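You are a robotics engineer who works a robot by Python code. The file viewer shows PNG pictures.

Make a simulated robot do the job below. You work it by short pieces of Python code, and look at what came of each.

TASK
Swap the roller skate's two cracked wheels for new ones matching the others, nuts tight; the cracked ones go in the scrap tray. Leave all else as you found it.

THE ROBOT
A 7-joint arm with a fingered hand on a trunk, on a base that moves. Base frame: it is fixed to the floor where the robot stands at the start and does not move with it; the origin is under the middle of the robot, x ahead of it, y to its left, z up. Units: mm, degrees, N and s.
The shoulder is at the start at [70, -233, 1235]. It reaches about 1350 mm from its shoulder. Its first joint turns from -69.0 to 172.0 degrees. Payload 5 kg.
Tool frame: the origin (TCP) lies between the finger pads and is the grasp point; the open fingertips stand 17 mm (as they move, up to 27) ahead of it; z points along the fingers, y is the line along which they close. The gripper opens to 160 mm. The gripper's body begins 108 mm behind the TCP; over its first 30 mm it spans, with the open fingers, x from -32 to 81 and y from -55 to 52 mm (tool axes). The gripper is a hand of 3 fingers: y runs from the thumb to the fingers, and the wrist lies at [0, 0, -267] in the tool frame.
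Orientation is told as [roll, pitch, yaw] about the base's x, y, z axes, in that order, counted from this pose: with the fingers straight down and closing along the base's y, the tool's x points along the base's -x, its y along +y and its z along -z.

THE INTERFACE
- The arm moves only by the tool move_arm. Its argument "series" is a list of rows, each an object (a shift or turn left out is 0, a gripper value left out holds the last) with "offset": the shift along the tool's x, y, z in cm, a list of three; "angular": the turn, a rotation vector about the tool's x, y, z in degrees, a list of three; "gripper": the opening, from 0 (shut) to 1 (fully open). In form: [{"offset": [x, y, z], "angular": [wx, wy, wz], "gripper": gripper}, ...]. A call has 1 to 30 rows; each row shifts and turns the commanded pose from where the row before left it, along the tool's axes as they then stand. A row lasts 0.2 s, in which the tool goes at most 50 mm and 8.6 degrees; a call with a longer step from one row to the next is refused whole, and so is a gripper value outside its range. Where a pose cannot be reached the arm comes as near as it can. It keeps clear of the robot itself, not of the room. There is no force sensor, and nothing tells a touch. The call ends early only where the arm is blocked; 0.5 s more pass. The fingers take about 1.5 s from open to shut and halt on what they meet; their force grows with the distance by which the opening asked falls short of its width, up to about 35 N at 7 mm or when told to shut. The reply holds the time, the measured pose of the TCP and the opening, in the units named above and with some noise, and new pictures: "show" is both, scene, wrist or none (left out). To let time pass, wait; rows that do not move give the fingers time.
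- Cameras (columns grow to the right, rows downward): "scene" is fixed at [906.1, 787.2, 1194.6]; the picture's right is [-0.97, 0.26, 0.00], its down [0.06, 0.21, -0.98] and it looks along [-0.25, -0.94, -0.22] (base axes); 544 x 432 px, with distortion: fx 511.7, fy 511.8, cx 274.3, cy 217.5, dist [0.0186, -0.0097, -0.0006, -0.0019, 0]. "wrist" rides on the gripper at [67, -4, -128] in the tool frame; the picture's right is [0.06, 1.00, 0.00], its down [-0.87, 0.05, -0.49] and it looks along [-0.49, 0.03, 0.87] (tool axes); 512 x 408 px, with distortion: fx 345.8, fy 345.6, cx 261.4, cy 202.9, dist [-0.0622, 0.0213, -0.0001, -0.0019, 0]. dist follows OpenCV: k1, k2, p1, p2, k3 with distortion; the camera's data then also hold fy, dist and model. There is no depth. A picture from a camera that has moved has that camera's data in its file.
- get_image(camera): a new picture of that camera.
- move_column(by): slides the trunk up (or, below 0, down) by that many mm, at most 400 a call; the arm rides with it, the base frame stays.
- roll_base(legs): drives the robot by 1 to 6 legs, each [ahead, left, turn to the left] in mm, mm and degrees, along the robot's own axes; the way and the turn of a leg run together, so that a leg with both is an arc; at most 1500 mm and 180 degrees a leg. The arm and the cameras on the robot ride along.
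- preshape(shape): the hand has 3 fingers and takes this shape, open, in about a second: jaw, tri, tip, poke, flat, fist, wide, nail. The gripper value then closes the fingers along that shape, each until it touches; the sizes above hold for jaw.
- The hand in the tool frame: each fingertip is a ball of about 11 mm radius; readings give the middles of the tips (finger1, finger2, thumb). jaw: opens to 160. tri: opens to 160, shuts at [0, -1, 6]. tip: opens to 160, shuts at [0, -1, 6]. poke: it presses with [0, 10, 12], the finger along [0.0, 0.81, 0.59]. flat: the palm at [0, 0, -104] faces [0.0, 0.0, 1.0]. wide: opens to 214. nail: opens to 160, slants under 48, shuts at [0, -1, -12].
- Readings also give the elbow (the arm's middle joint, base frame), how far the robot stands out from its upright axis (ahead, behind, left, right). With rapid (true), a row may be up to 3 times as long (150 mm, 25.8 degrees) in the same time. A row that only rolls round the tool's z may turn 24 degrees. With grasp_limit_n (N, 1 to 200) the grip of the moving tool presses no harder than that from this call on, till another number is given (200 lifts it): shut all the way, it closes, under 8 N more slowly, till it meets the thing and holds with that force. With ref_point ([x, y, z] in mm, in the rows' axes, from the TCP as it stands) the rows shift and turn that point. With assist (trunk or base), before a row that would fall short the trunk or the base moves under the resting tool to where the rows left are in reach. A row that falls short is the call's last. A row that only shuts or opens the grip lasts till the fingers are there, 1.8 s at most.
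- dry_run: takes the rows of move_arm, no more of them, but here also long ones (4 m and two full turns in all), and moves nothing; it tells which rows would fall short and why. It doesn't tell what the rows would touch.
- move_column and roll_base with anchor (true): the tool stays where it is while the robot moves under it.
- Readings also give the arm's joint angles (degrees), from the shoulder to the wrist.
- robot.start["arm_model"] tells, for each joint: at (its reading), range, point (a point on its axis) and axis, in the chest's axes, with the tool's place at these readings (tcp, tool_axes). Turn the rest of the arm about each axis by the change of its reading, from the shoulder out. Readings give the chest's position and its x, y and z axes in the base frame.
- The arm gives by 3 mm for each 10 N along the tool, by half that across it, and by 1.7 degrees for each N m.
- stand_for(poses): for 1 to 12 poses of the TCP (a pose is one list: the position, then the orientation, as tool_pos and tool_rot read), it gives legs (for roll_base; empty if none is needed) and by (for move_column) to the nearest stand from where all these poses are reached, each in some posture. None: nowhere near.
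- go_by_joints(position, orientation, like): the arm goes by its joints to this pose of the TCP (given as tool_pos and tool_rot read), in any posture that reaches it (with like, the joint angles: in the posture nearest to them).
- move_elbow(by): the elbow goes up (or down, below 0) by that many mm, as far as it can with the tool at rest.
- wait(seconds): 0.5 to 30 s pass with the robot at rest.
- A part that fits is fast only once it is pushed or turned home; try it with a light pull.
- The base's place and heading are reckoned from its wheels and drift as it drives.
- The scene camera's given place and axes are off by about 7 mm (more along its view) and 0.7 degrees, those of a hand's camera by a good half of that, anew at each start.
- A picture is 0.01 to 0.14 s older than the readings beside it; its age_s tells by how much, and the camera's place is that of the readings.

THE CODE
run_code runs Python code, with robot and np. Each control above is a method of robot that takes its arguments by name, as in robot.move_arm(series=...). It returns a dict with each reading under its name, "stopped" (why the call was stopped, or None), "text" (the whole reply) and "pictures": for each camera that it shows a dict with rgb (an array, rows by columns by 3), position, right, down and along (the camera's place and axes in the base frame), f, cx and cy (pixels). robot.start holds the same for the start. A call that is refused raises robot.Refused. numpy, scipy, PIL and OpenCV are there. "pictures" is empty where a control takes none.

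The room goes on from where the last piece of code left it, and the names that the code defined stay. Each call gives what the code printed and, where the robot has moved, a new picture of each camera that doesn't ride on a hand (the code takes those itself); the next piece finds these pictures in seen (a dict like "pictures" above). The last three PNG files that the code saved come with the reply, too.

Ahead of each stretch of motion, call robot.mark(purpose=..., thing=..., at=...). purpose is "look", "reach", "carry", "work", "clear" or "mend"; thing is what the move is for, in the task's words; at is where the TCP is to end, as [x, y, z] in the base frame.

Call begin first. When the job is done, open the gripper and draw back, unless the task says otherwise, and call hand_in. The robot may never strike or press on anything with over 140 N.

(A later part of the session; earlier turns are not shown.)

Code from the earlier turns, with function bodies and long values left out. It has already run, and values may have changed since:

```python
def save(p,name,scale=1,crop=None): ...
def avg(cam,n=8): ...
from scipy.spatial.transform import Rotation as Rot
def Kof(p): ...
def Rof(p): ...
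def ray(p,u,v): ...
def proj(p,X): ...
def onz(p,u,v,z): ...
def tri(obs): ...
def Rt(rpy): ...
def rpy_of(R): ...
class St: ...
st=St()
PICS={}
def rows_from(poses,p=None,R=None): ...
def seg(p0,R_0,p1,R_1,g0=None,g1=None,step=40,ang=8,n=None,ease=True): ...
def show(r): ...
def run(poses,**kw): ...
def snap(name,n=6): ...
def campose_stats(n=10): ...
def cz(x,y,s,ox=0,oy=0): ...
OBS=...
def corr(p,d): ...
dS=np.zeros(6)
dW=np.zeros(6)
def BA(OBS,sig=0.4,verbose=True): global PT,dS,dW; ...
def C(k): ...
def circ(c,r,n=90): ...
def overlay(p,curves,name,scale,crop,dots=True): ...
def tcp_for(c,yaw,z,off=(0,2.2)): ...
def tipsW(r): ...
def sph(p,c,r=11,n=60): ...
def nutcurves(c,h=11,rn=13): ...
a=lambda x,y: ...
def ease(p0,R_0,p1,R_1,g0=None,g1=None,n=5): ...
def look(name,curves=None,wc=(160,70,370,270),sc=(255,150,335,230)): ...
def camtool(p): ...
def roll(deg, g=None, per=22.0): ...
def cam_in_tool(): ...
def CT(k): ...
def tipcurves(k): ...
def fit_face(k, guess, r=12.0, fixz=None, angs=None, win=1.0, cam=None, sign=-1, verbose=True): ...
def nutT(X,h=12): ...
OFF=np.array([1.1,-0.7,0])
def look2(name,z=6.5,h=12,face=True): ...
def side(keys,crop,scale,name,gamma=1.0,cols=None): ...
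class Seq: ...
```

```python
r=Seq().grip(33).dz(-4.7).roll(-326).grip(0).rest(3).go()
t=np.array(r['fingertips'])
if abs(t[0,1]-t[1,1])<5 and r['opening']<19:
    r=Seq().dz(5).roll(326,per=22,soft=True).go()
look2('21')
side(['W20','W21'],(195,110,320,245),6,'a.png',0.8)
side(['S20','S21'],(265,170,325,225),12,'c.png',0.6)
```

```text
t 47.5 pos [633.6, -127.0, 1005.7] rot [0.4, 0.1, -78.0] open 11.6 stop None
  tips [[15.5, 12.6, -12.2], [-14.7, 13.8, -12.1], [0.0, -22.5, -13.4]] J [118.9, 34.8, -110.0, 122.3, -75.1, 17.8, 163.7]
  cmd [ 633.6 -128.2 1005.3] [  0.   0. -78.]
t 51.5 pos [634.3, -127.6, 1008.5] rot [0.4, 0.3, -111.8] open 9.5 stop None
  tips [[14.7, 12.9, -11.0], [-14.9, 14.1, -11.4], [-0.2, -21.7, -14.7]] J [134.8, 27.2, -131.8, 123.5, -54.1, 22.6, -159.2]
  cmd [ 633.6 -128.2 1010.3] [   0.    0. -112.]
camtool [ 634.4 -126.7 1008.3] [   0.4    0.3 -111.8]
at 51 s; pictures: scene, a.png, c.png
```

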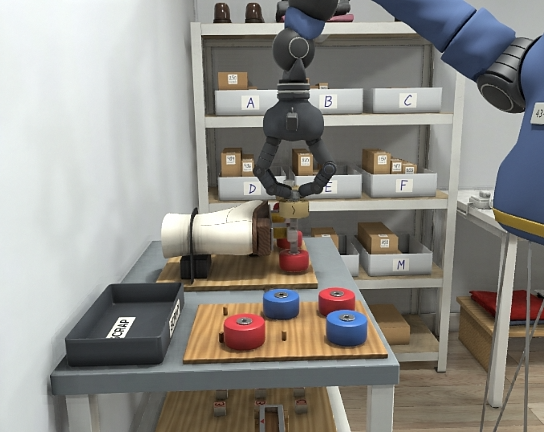

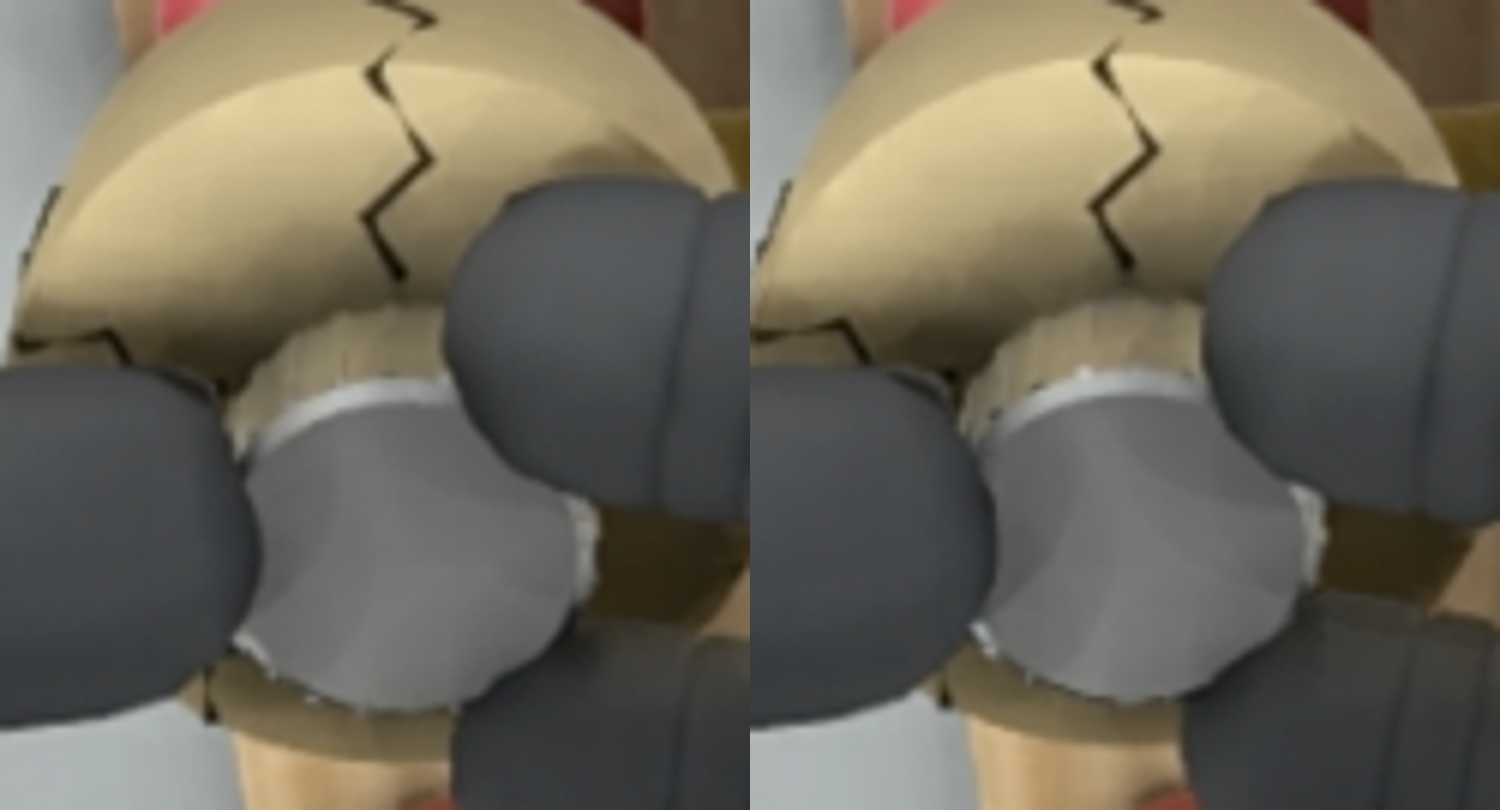

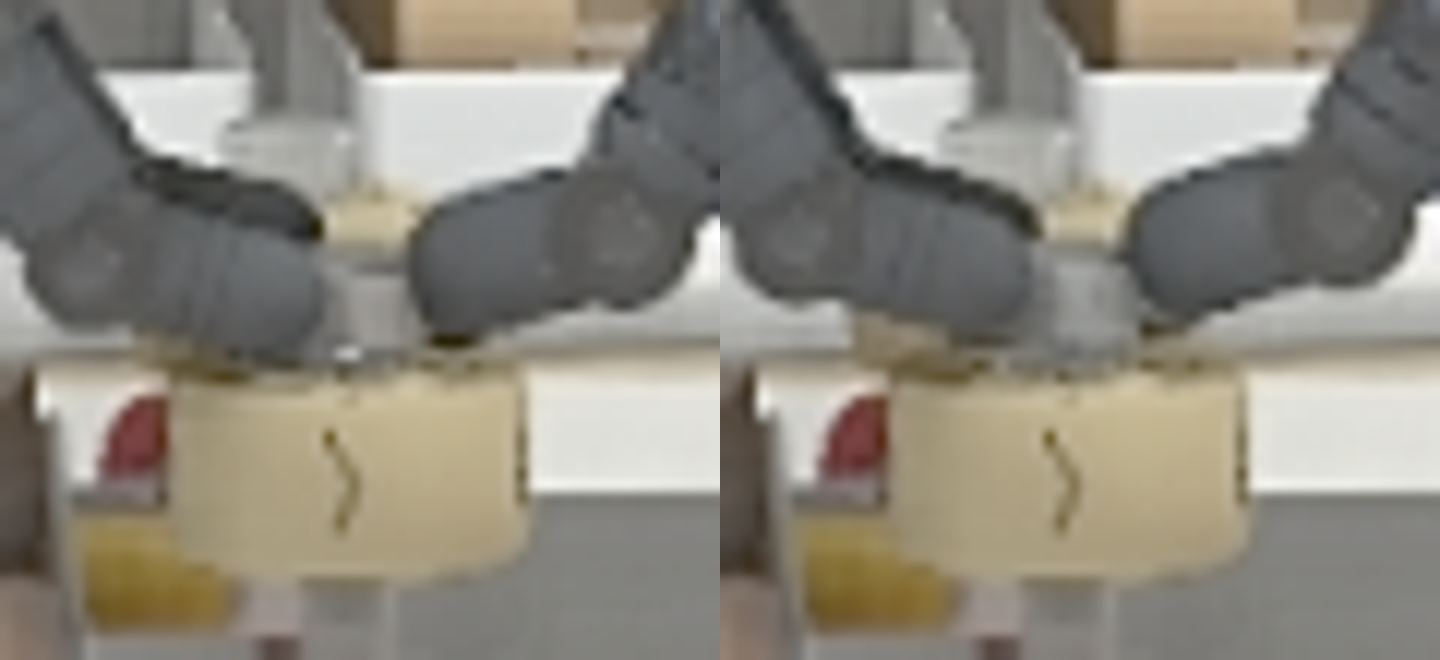

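```python
def unstroke(zg,lift=6):
    r=Seq().grip(33).to([st.p[0],st.p[1],zg],n=1).roll(-326).grip(0).rest(3).go()
    t=np.array(r['fingertips'])
    if abs(t[0,1]-t[1,1])<5 and r['opening']<19:
        r=Seq().dz(lift).roll(326,per=22,soft=True).go()
    else: print('grip doubtful')
    return r
r=unstroke(1005.8,7)
look2('22')
side(['W21','W22'],(195,110,320,245),6,'a.png',0.8)
side(['S21','S22'],(265,170,325,225),12,'c.png',0.6)
```

```text
t 58.6 pos [634.0, -127.0, 1004.7] rot [0.2, 0.2, -78.3] open 10.0 stop None
  tips [[14.6, 11.7, -12.2], [-14.8, 12.7, -12.3], [-0.5, -22.7, -13.7]] J [120.1, 34.5, -111.6, 122.4, -73.6, 18.2, 164.2]
  cmd [ 633.6 -128.2 1005.8] [  0.   0. -78.]
t 62.6 pos [632.2, -127.8, 1009.3] rot [-0.1, 0.2, -111.8] open 4.5 stop None
  tips [[14.4, 11.2, -10.4], [-15.7, 11.9, -9.6], [0.7, -19.9, -13.1]] J [136.0, 26.4, -133.3, 123.5, -52.3, 23.6, -158.9]
  cmd [ 633.6 -128.2 1012.8] [   0.    0. -112.]
camtool [ 633.4 -126.3 1008.3] [  -0.3    0.3 -111.8]
at 63 s; pictures: scene, a.png, c.png
```

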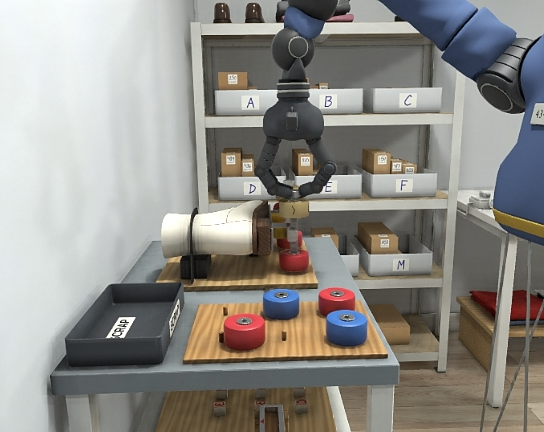

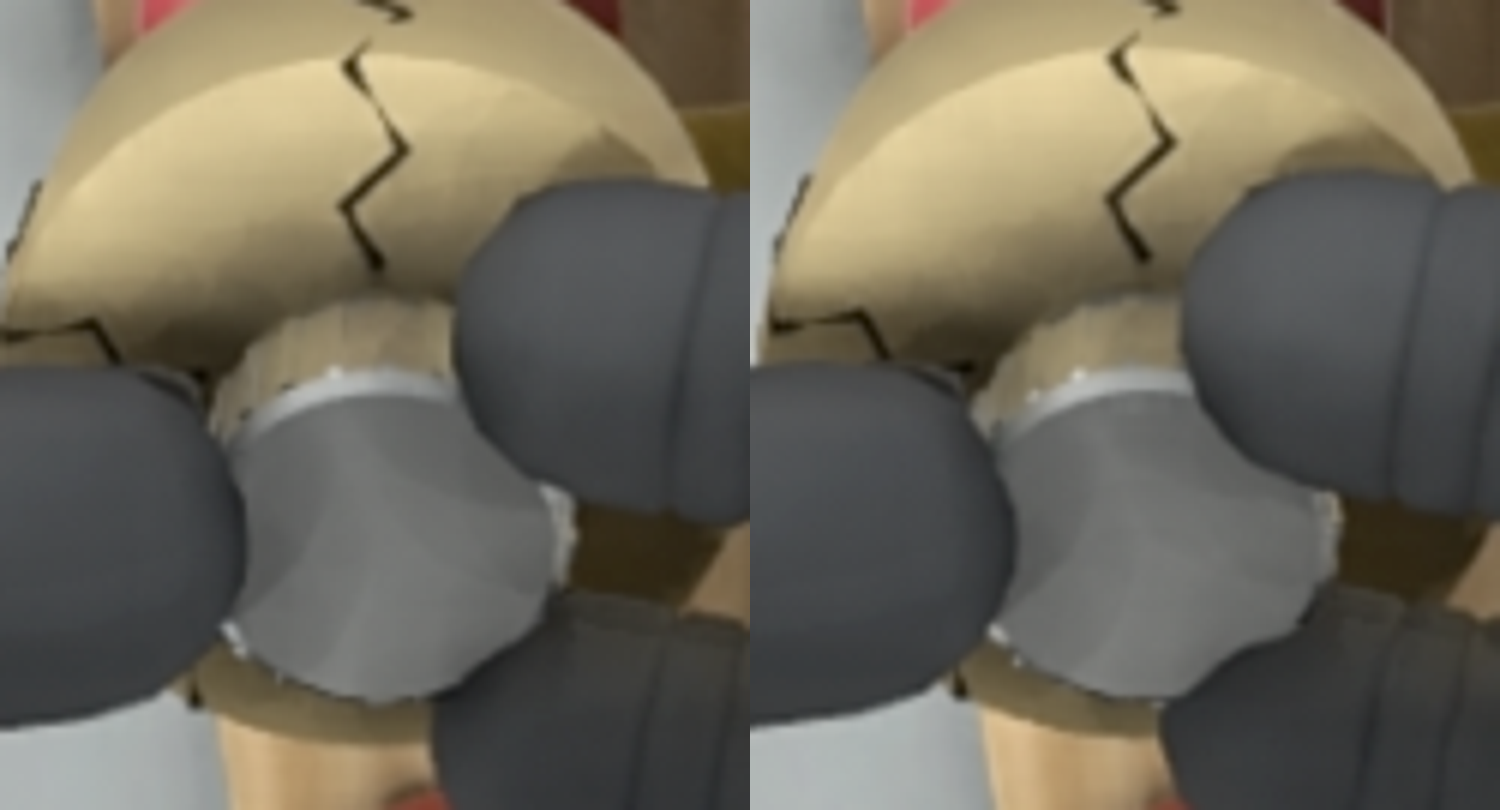

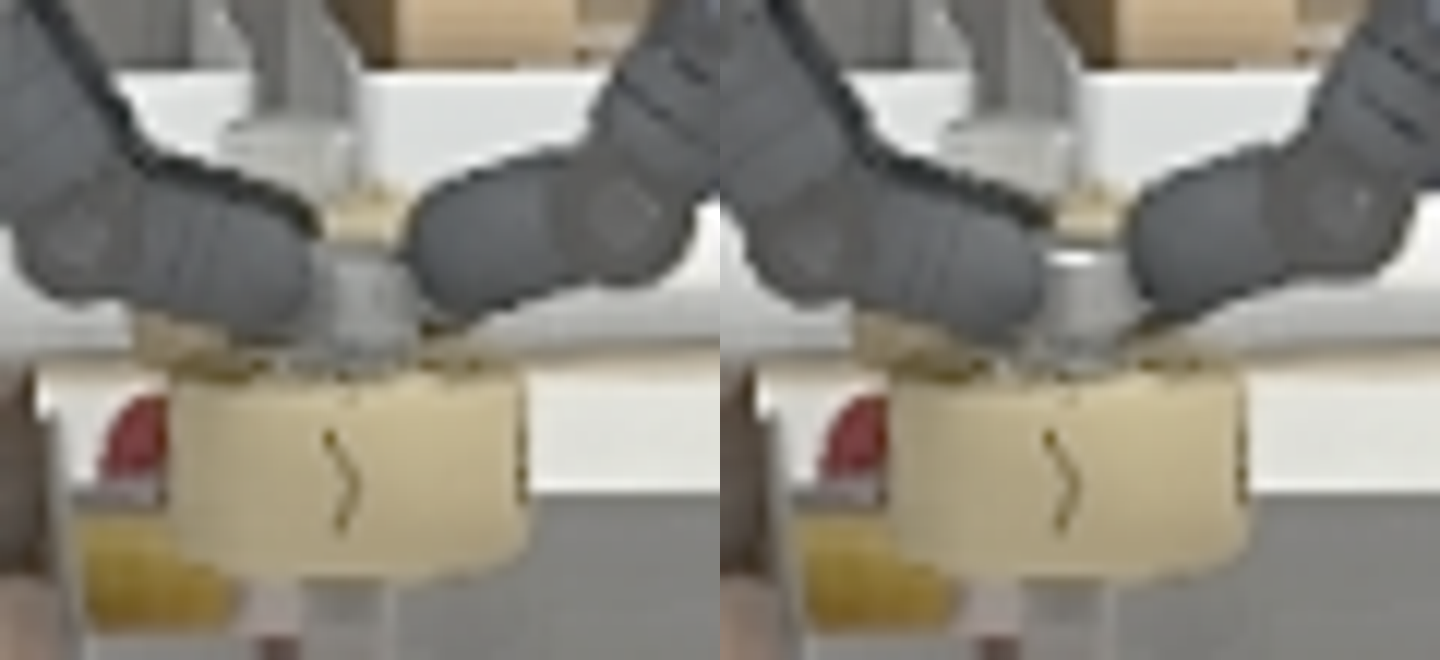

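```python
r=unstroke(1007.2,7)
look2('23')
side(['W22','W23'],(195,110,320,245),6,'a.png',0.8)
side(['S22','S23'],(265,170,325,225),12,'c.png',0.6)
```

```text
t 69.9 pos [633.5, -127.4, 1006.1] rot [0.1, 0.1, -78.4] open 8.5 stop None
  tips [[15.3, 11.2, -12.2], [-15.8, 11.2, -11.2], [0.3, -21.9, -14.1]] J [119.2, 34.8, -110.1, 122.2, -74.9, 18.3, 164.0]
  cmd [ 633.6 -128.2 1007.2] [  0.   0. -78.]
t 73.9 pos [634.2, -127.5, 1015.8] rot [-0.3, 0.1, -112.1] open 7.2 stop None
  tips [[15.3, 11.7, -11.4], [-15.4, 12.2, -11.3], [0.3, -20.2, -15.2]] J [135.1, 27.3, -131.4, 122.9, -54.6, 24.0, -159.3]
  cmd [ 633.6 -128.2 1014.2] [   0.    0. -112.]
camtool [ 635.  -126.6 1015.4] [  -0.2    0.1 -112.1]
at 74 s; pictures: scene, a.png, c.png
```

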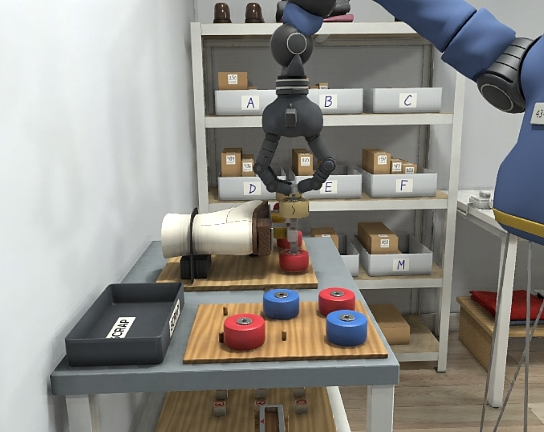

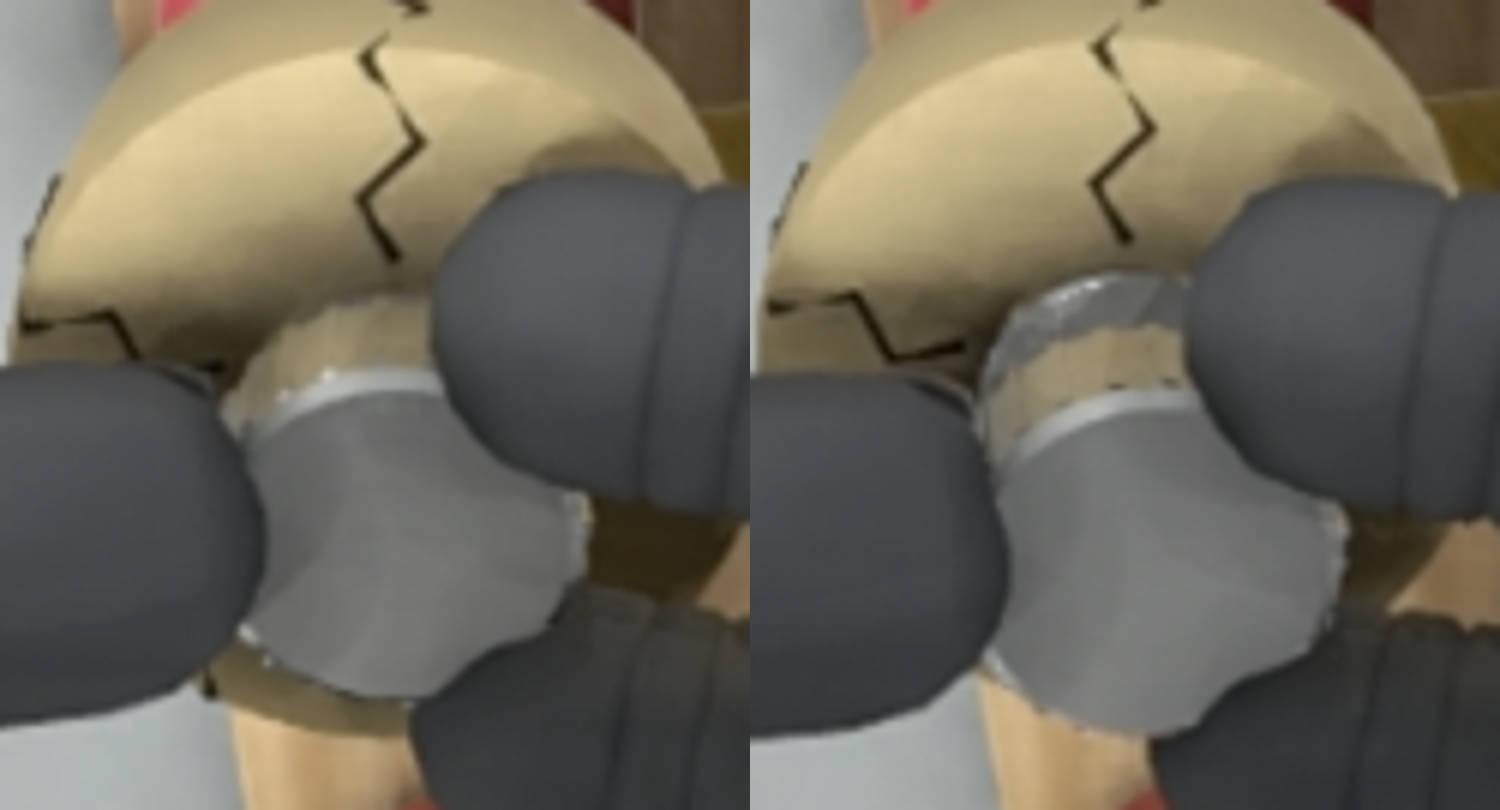

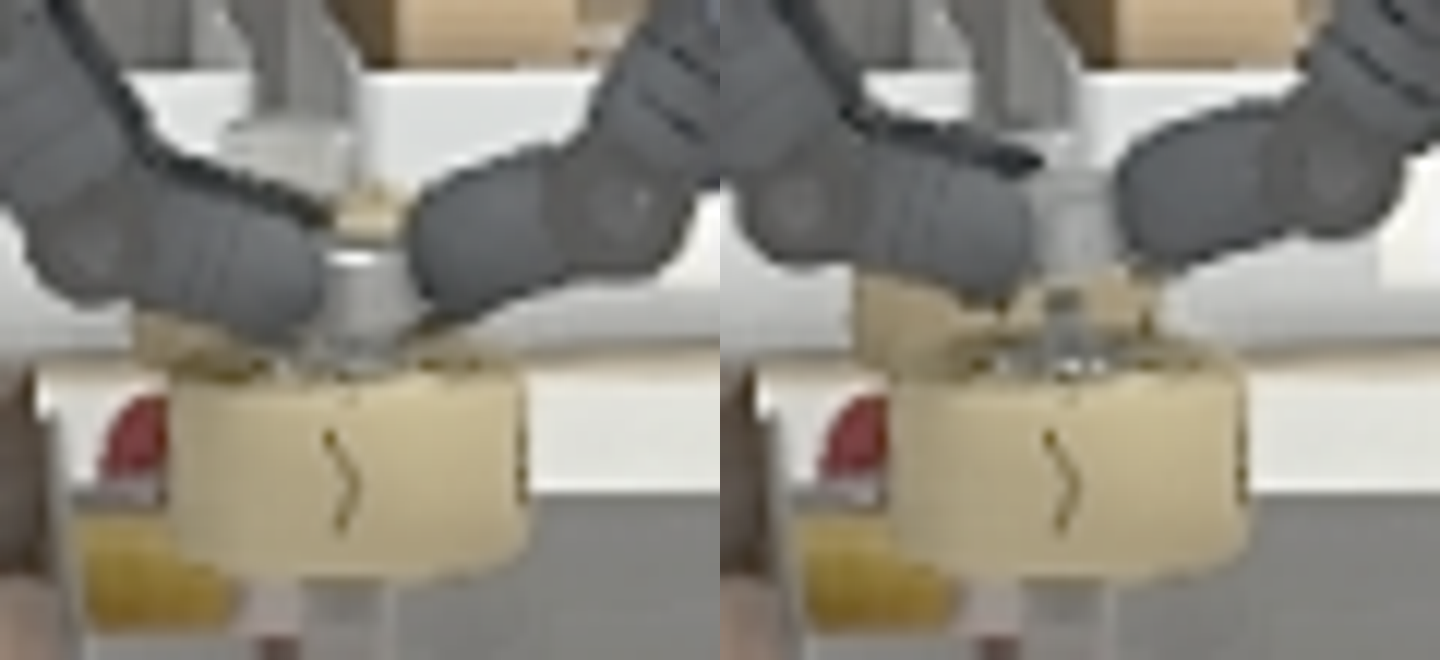

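```python
from scipy.interpolate import BSpline
st.yaw=248.0
def curve(s,ctrl,dyaw=0,n=None,vmax=42,amax=8.2,g=None,g0=None,grange=(0,1),yrange=(0,1)):
    # smooth B-spline from s.p through control points, eased in time, turning about the vertical by dyaw
    P=np.array([s.p]+[np.array(c,float) for c in ctrl]); k=min(3,len(P)-1)
    kn=np.r_[[0]*k,np.linspace(0,1,len(P)-k+1),[1]*k]; X=BSpline(kn,P,k)(np.linspace(0,1,400))
    L=np.r_[0,np.cumsum(np.linalg.norm(np.diff(X,axis=0),axis=1))]
    def prof(t,a=.25):
        t=np.clip(t,0,1); v=1/(1-a)
        return np.where(t<a,v*t*t/(2*a),np.where(t>1-a,1-v*(1-t)**2/(2*a),v*(t-a/2)))
    if n is None: n=int(np.ceil(max(L[-1]/vmax,abs(dyaw)/amax/(yrange[1]-yrange[0]),1.5)/.75))
    out=[];R=s.R.copy()
    for i in range(1,n+1):
        t=i/n; d=float(prof(t))*L[-1]; p=np.array([np.interp(d,L,X[:,j]) for j in range(3)])
        ty=float(prof((t-yrange[0])/(yrange[1]-yrange[0])))
        gg=None
        if g is not None:
            tg=np.clip((t-grange[0])/(grange[1]-grange[0]),0,1); gg=(g if g0 is None else g0+(g-g0)*tg)/160
        out.append((p,Rot.from_euler('z',dyaw*ty,degrees=True).as_matrix()@R,gg))
    return s.add(out)
Seq.curve=curve
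U=np.array([.976,-.218,0]);Nn=np.array([.218,.976,0])
def un(u,n,z): return U*u+Nn*n+[0,0,z]
A1=un(585,129,851); A2=un(680,131,851); print(A1,A2)
s=Seq().curve([st.p+[0,0,35],A1+[0,-15,215],A1+[0,0,130],A1+[0,0,22]],dyaw=2)
print(robot.dry_run(series=s.rows)['text'])
robot.mark(purpose='carry',thing='near nut, to rest on the bench',at=A1.round().tolist())
r=s.go()
look2('24')
side(['S24'],(235,215,395,345),6,'c.png',0.7)
side(['W24'],(0,0,512,408),2.2,'a.png',0.8)
```

```text
[599.1  -1.6 851. ] [692.2 -20.4 851. ]
every row is in reach
fingertips at the last pose, as now bent (base frame): [[617.0, 9.0, 884.0], [606.0, -19.0, 884.0], [582.0, 6.0, 888.0]]
t 76.3 pos [598.9, -0.7, 871.6] rot [0.0, -0.2, -110.4] open 7.2 stop None
  tips [[15.3, 11.7, -11.4], [-14.7, 11.2, -10.7], [0.3, -20.2, -15.2]] J [121.2, 13.2, -128.8, 121.9, -49.3, 11.1, -147.5]
  cmd [599.1  -1.6 873. ] [   0.    0. -110.]
camtool [599.6  -0.8 873.3] [  -0.1   -0.2 -110.3]
at 76 s; pictures: scene, c.png, a.png
```

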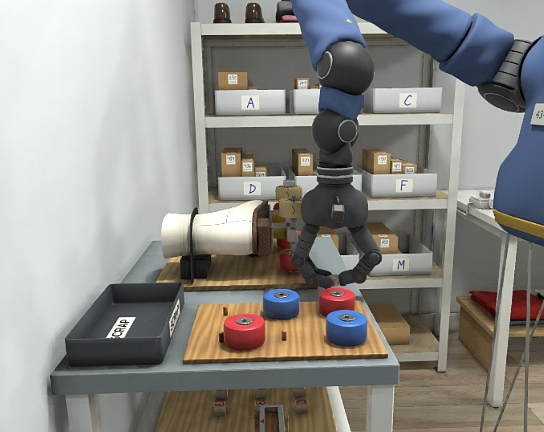

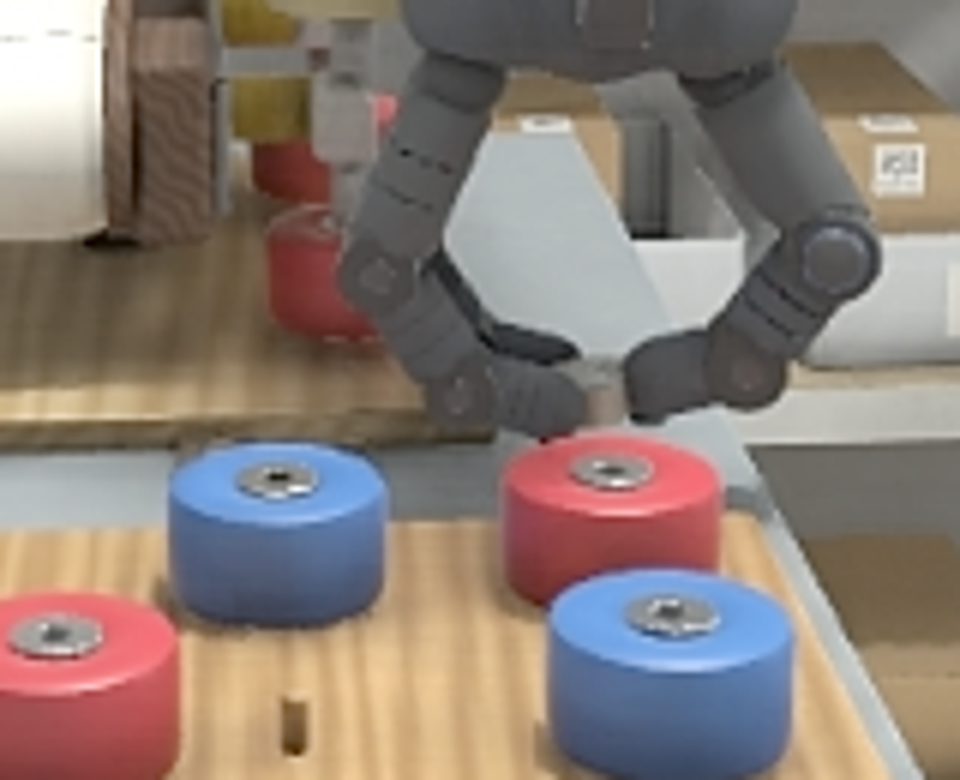

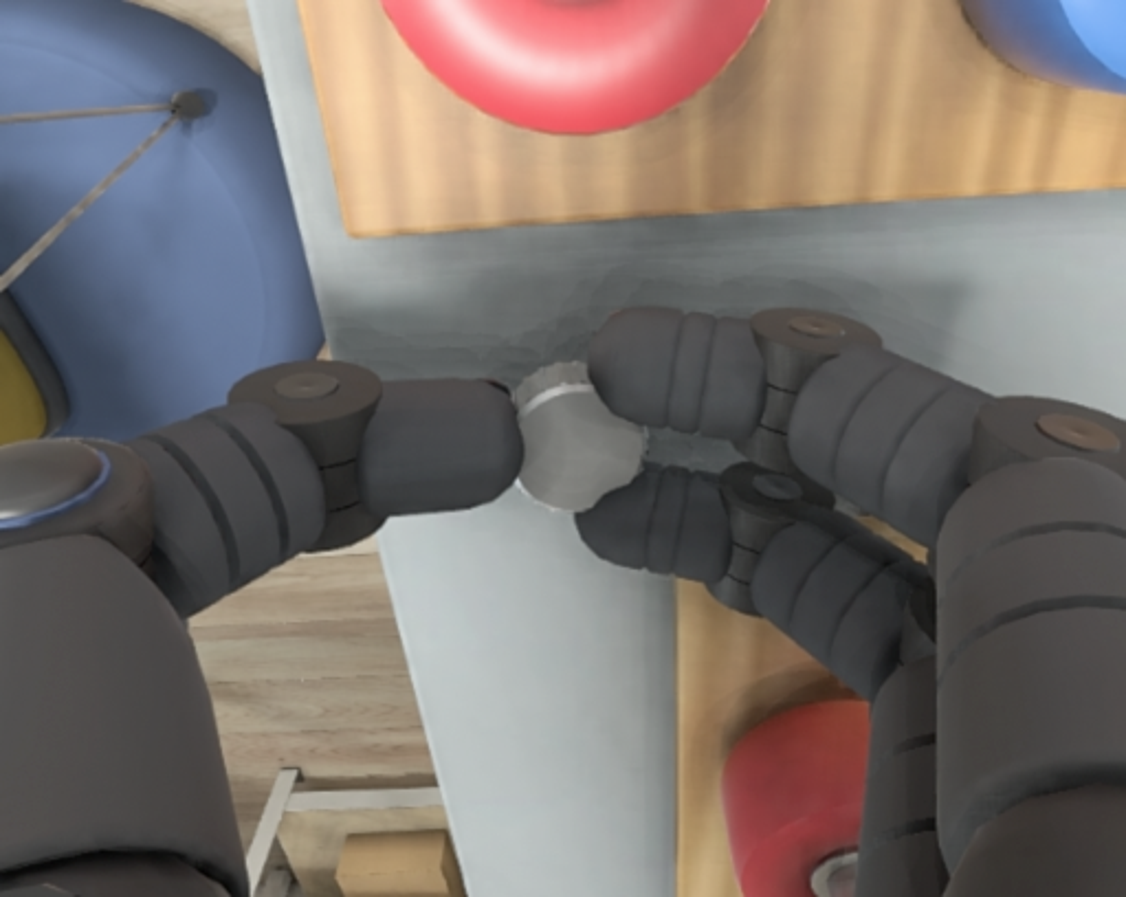

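```python
OBS['c3']['W24']=cz(350,237,2.2)
OBS['nut1']['W4']=cz(507,537,5,160,70); OBS['nut1']['W8']=cz(507,587,5,160,70); OBS['nut1']['W10']=cz(516,380,4,130,70)
OBS['skb']['W8']=cz(988,153,5,160,70); OBS['skb']['W7']=cz(1015,126,5,160,70)
s=BA(OBS,verbose=False); print(dS,dW,s.cost); 
for k in ['nut1','nut2','k4','c1','c2','c3','c4','skb','bolt','redA','redB']: print(k,PT[k])
```

```text
[ 0.   8.7  1.4  0.1  0.5 -0.4] [ 0.3  3.  -3.3 -0.1 -0.1 -0. ] 37.18062057634118
nut1 [ 632.8 -127.8 1017.5]
nut2 [ 598.9 -278.7 1019.2]
k4 [ 619.1 -115.9 1006.4]
c1 [607.  221.6 858.7]
c2 [871.2 163.3 857.9]
c3 [566.8  39.9 859.4]
c4 [830.1 -18.4 858.6]
skb [610.7 -50.1 861.8]
bolt [695.1 -55.7 858.8]
redA [623.1  75.5 891.7]
redB [783.8 136.8 891.2]
at 76 s; pictures: none, as the robot has not moved
```

```python
r=Seq().to([A1[0],A1[1],848.5],n=4).go()
r=Seq().grip(33).go()
look2('25')
side(['W24','W25'],(185,110,330,255),5,'a.png',0.8)
```

```text
t 77.4 pos [599.3, -0.9, 849.6] rot [0.0, -0.1, -110.4] open 7.3 stop None
  tips [[15.3, 11.7, -11.4], [-14.7, 11.2, -10.7], [0.3, -20.2, -15.2]] J [119.2, 12.8, -129.6, 121.3, -49.0, 9.1, -147.9]
  cmd [599.1  -1.6 848.5] [   0.    0. -110.]
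t 78.8 pos [599.0, -0.9, 849.7] rot [0.0, -0.1, -110.4] open 33.9 stop None
  tips [[15.5, 27.3, -11.9], [-14.9, 26.6, -12.0], [-1.0, -28.9, -13.3]] J [119.2, 12.8, -129.6, 121.3, -49.0, 9.0, -147.9]
  cmd [599.1  -1.6 848.5] [   0.    0. -110.]
camtool [600.1   0.7 849.2] [  -0.    -0.2 -110.4]
at 79 s; pictures: scene, c.png, a.png
```

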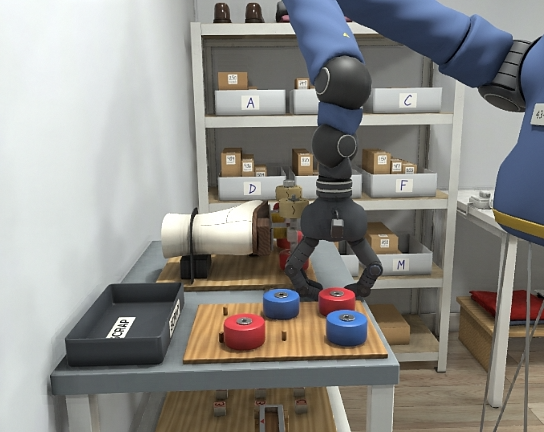

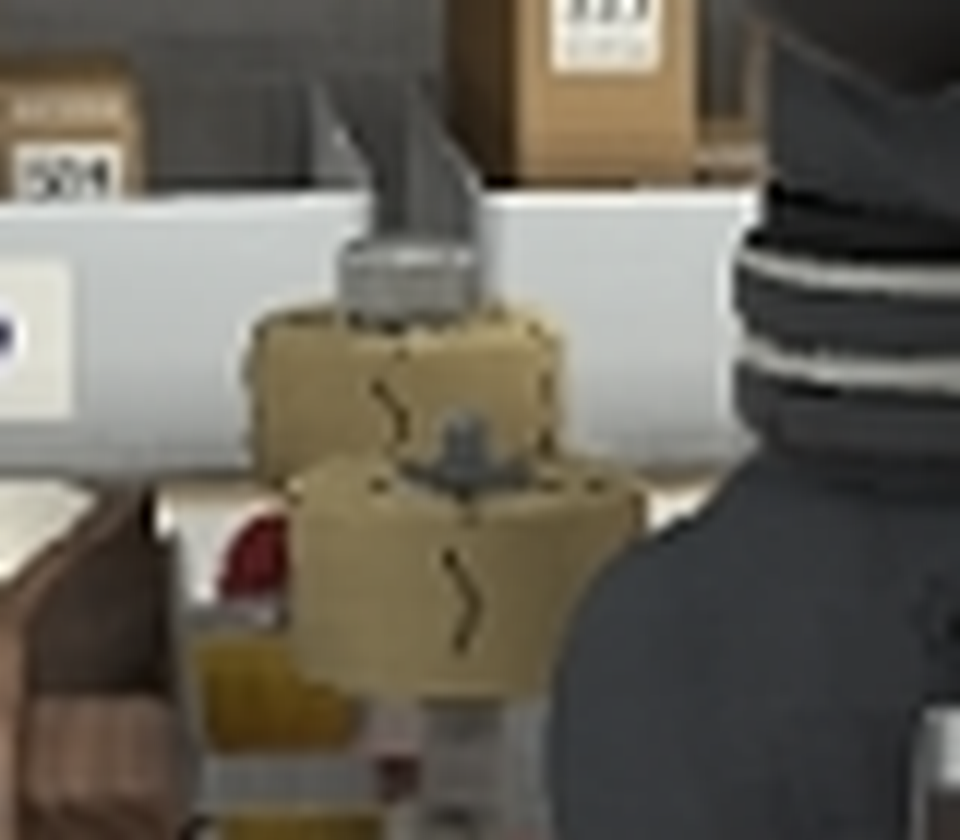

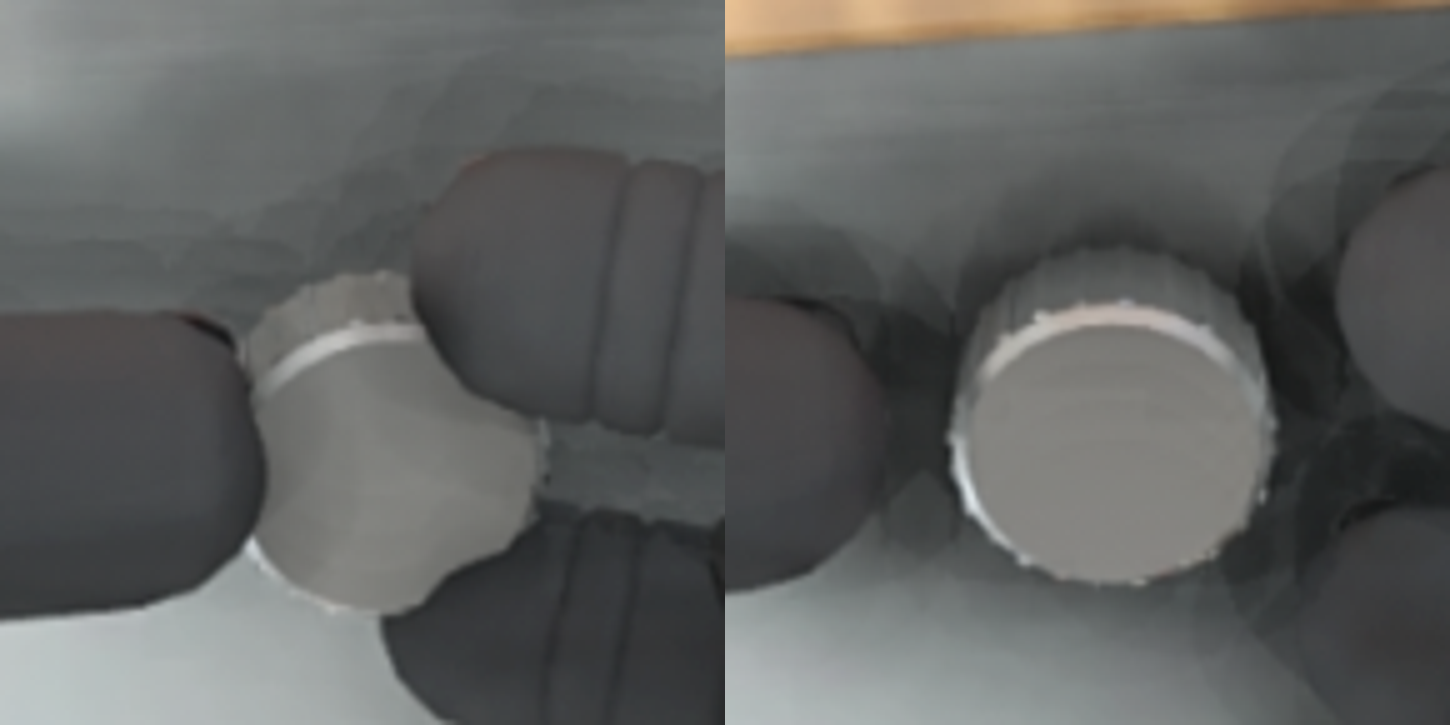

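```python
N2=np.array([599.5,-279.5,1017.])
robot.mark(purpose='reach',thing='nut of the far cracked wheel',at=[599,-280,1002])
H=np.array([N2[0],N2[1]-0.5,1040])
s=Seq().curve([st.p+[0,0,120],st.p+[0,-5,235],[600,-140,1085],H+[0,0,45],H],dyaw=-340,n=24,yrange=(.2,.97))
print(max(np.linalg.norm(q['angular']) for q in s.rows),max(np.linalg.norm(q['offset']) for q in s.rows))
p=st.p.copy();R=st.R.copy()
for q in s.rows:
    p=p+R@np.array(q['offset'])*10;R=R@Rot.from_rotvec(q['angular'],degrees=True).as_matrix(); print(p,rpy_of(R)[2].round(0))
print(robot.dry_run(series=s.rows)['text'])
```

```text
24.531024531024602 2.7344712485726004
[599.1  -1.6 850.8] -110.0
[599.1  -1.6 857.6] -110.0
[599.1  -1.7 869. ] -110.0
[599.1  -1.7 885. ] -110.0
[599.1  -1.9 905.5] -110.0
[599.1  -2.5 930.5] -114.0
[599.1  -3.6 957.8] -123.0
[599.1  -5.7 985.1] -137.0
[ 599.1   -9.8 1012.1] -157.0
[ 599.2  -17.7 1038.3] 179.0
[ 599.3  -32.9 1060.7] 155.0
[ 599.4  -56.1 1074.9] 130.0
[ 599.5  -82.6 1081.5] 106.0
[ 599.6 -109.8 1084. ] 81.0
[ 599.7 -137.1 1084.7] 56.0
[ 599.7 -164.5 1084.8] 32.0
[ 599.7 -191.8 1084.4] 7.0
[ 599.7 -219.1 1082.5] -17.0
[ 599.6 -243.7 1077.9] -41.0
[ 599.6 -262.6 1070. ] -61.0
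[ 599.5 -274.3 1059.4] -76.0
[ 599.5 -278.9 1049. ] -86.0
[ 599.5 -279.9 1042.3] -90.0
[ 599.5 -280.  1040. ] -90.0
every row is in reach
fingertips at the last pose, as now bent (base frame): [[626.0, -265.0, 1052.0], [626.0, -295.0, 1052.0], [570.0, -279.0, 1053.0]]
at 79 s; pictures: scene
```

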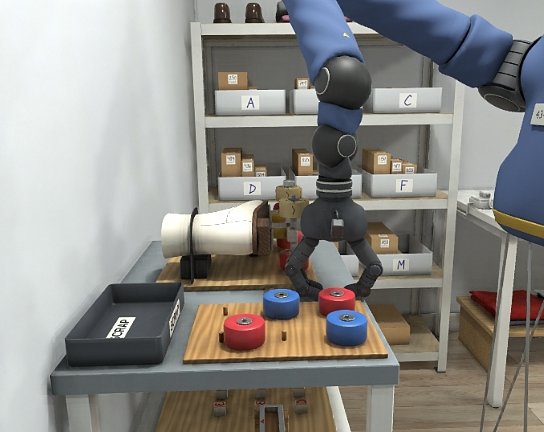

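```python
r=s.go(rapid=True)
look2('26')
k='W26'; zt=(r['tool_pos'][2]+camtool(PICS[k])[0][2])/2-1015.5
X=fit_face(k,[-2,1,zt],r=11.9,fixz=zt,win=2.5); X=fit_face(k,X,r=11.9,fixz=zt,win=.9); fit_face(k,X,r=11.9,win=.9)
print('W10 ref',fit_face('W10',[-2.2,1,25],r=11.9,win=.9))
overlay(CT(k),nutT(X),'a.png',4,(130,70,400,300))
side(['S26'],(250,145,330,220),12,'c.png',0.6)
print(st.p+st.R@(X+OFF)); print(r['text'])
```

```text
t 84.2 pos [597.7, -277.7, 1038.5] rot [0.1, 0.1, -90.3] open 33.7 stop None
  tips [[15.5, 27.3, -11.9], [-14.9, 26.6, -12.0], [-1.0, -28.9, -13.3]] J [131.5, 49.4, -120.9, 127.8, -75.8, 21.3, 164.2]
  cmd [ 599.5 -280.  1040. ] [  0.   0. -90.]
camtool [ 599.  -276.6 1037.1] [  0.2   0.2 -90.3]
W26 [-3.0, 0.96, 22.32] 60 0.57
W26 [-3.3, 1.01, 22.32] 44 0.24
W26 [-0.11, 0.78, 16.19] 47 0.26
W10 [-0.35, -0.15, 22.97] 52 0.33
W10 ref [-0.4 -0.2 23. ]
[ 599.8 -282.2 1017.7]
time: 84.2
tool_pos: [597.7, -277.7, 1038.5]
tool_rot: [0.1, 0.1, -90.3]
opening: 33.7
shape: nail
fingertips: [[15.5, 27.3, -11.9], [-14.9, 26.6, -12.0], [-1.0, -28.9, -13.3]]
joint angles: [131.5, 49.4, -120.9, 127.8, -75.8, 21.3, 164.2]
elbow: [374.8, -639.5, 1479.0]
joints allow a turn about the tool's z of: [0.0, -330.0]
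trunk travel left (down, up): [-625.0, 315.0]
robot x, y, heading: [-1.4, -2.0, -0.1]
stands out: [687.0, 280.0, 280.0, 739.0]
chest position: [4.7, -5.6, 1233.7]
chest axes: [[1.0, -0.0001, -0.0035], [0.0001, 1.0, 0.0044], [0.0035, -0.0044, 1.0]]
at 84 s; pictures: scene, a.png, c.png
```

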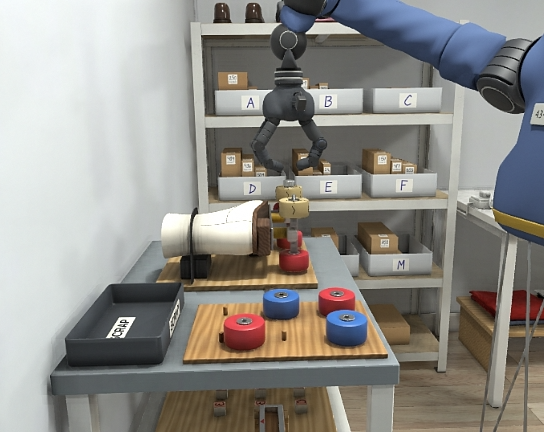

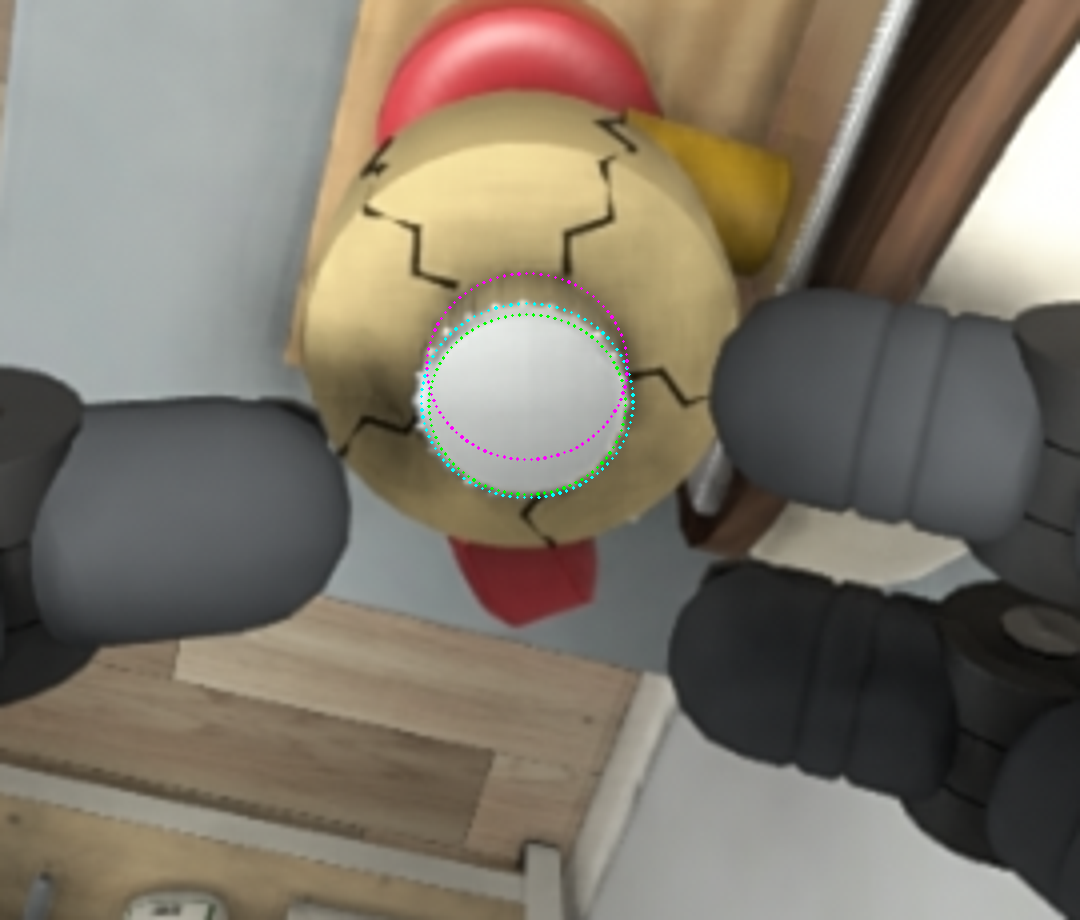

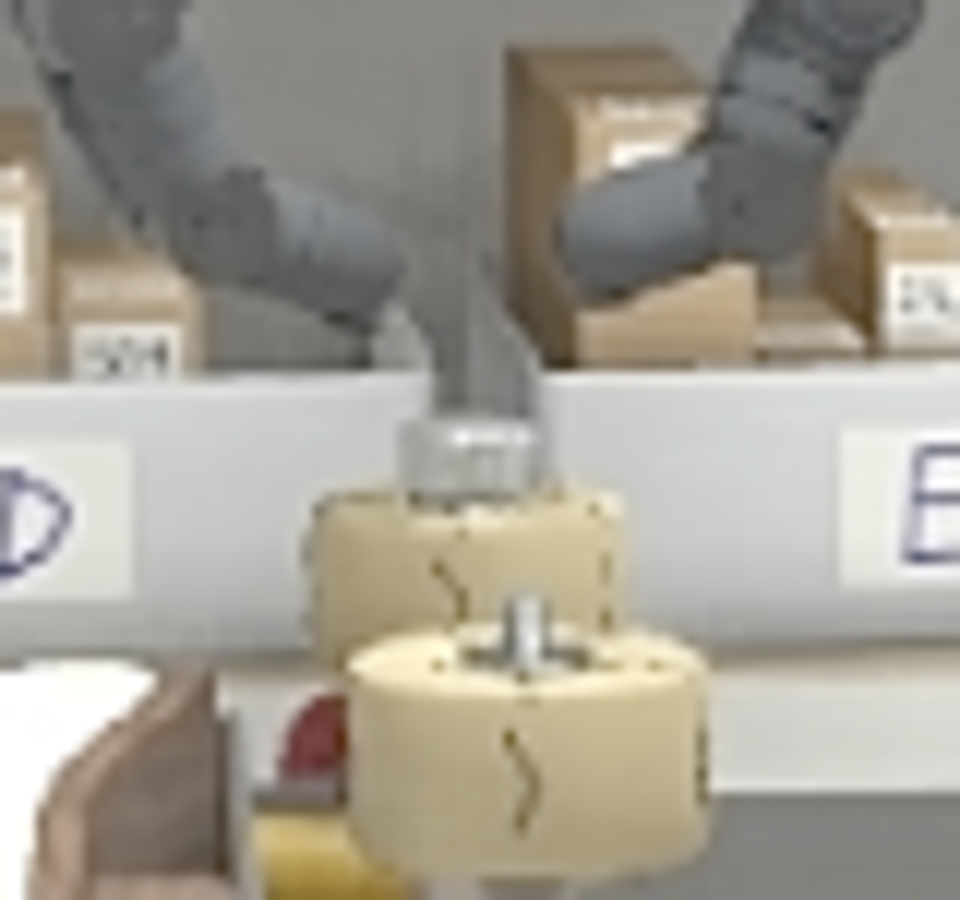

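```python
r=Seq().to([599.0,-281.0,1005.0],n=5).go()
look2('27')
side(['W11','W27'],(185,110,330,255),5,'a.png',0.8)
side(['S27'],(250,145,330,220),12,'c.png',0.6)
```

```text
t 85.7 pos [599.0, -278.8, 1003.1] rot [0.1, 0.2, -90.2] open 33.7 stop None
  tips [[15.5, 27.3, -11.9], [-14.9, 26.6, -12.0], [-1.0, -28.9, -13.3]] J [128.7, 49.5, -122.2, 128.3, -74.0, 17.7, 164.6]
  cmd [ 599. -281. 1005.] [  0.   0. -90.]
camtool [ 599.5 -278.1 1002.5] [  0.1   0.3 -90.2]
at 86 s; pictures: scene, a.png, c.png
```

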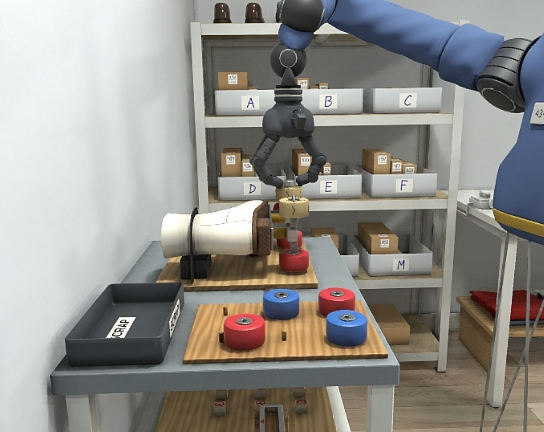

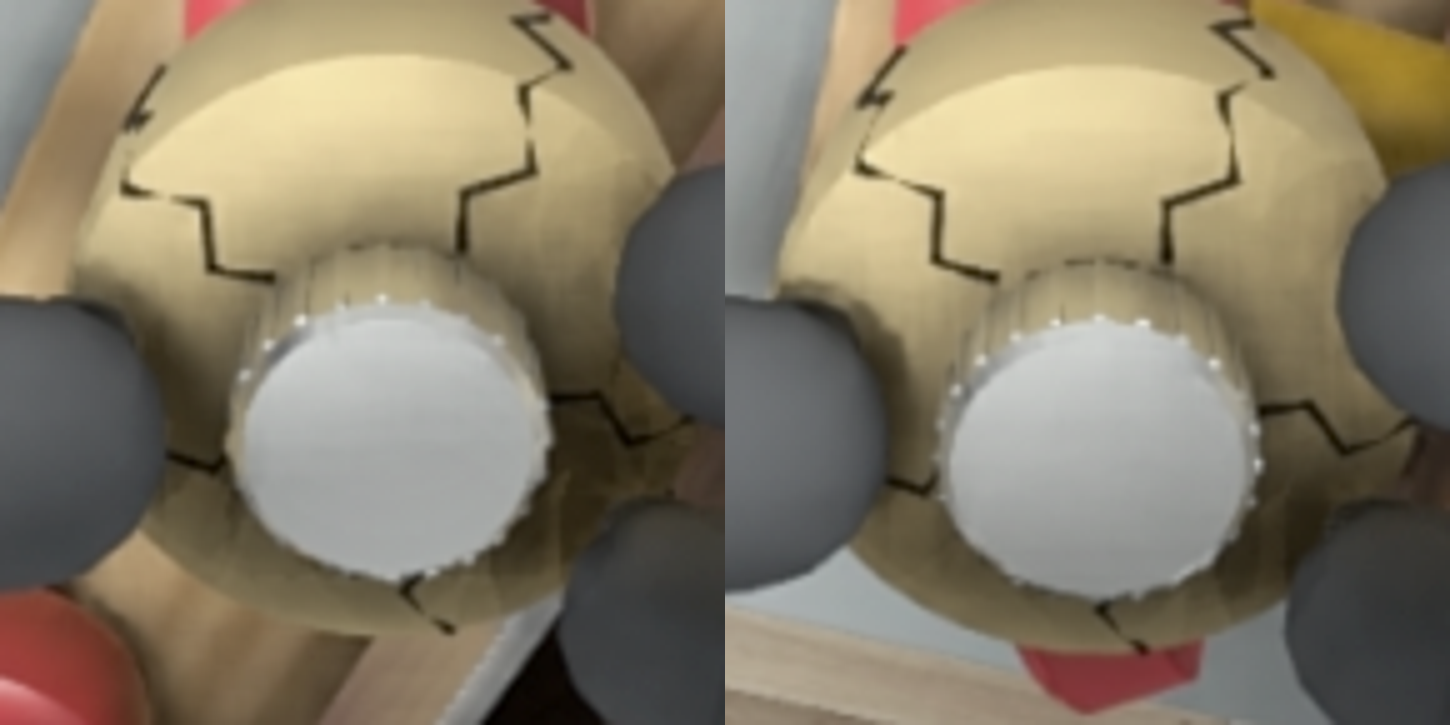

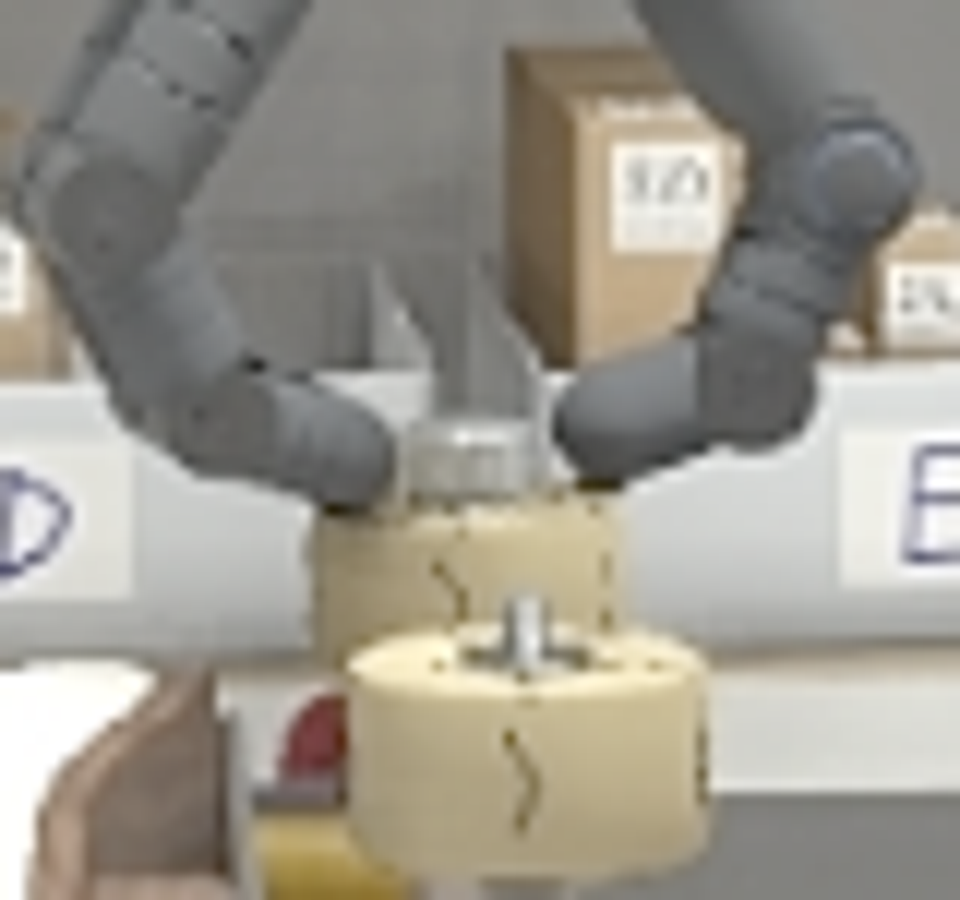

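```python
robot.mark(purpose='work',thing='unscrew the nut of the far cracked wheel',at=[599,-280,1002])
r=Seq().dz(-1.3,g=28).grip(0).rest(4).go()
W=snap('W28')
t=np.array(r['fingertips'])
if abs(t[0,1]-t[1,1])<4 and r['opening']<16:
    r=Seq().roll(22,per=8).roll(304,per=22,soft=True).go()
look2('29')
side(['W28','W29'],(195,110,320,245),6,'a.png',0.8)
side(['S27','S29'],(260,160,320,215),12,'c.png',0.6)
```

```text
t 87.2 pos [596.4, -280.1, 1004.3] rot [0.5, 0.2, -90.1] open 15.6 stop None
  tips [[14.3, 15.7, -13.8], [-14.6, 16.9, -12.9], [-0.6, -18.8, -14.9]] J [128.8, 49.7, -122.1, 128.6, -74.0, 17.5, 164.6]
  cmd [ 599.  -281.  1003.7] [  0.   0. -90.]
t 91.3 pos [597.0, -280.3, 1006.0] rot [0.2, 0.2, -124.8] open 14.8 stop None
  tips [[15.4, 16.0, -13.1], [-15.1, 16.2, -13.2], [-0.6, -18.8, -14.9]] J [137.4, 44.9, -134.7, 128.8, -64.4, 19.4, -159.9]
  cmd [ 599.  -281.  1003.7] [   0.    0. -124.]
camtool [ 598.4 -277.2 1004.8] [   0.3    0.1 -124.7]
at 91 s; pictures: scene, a.png, c.png
```

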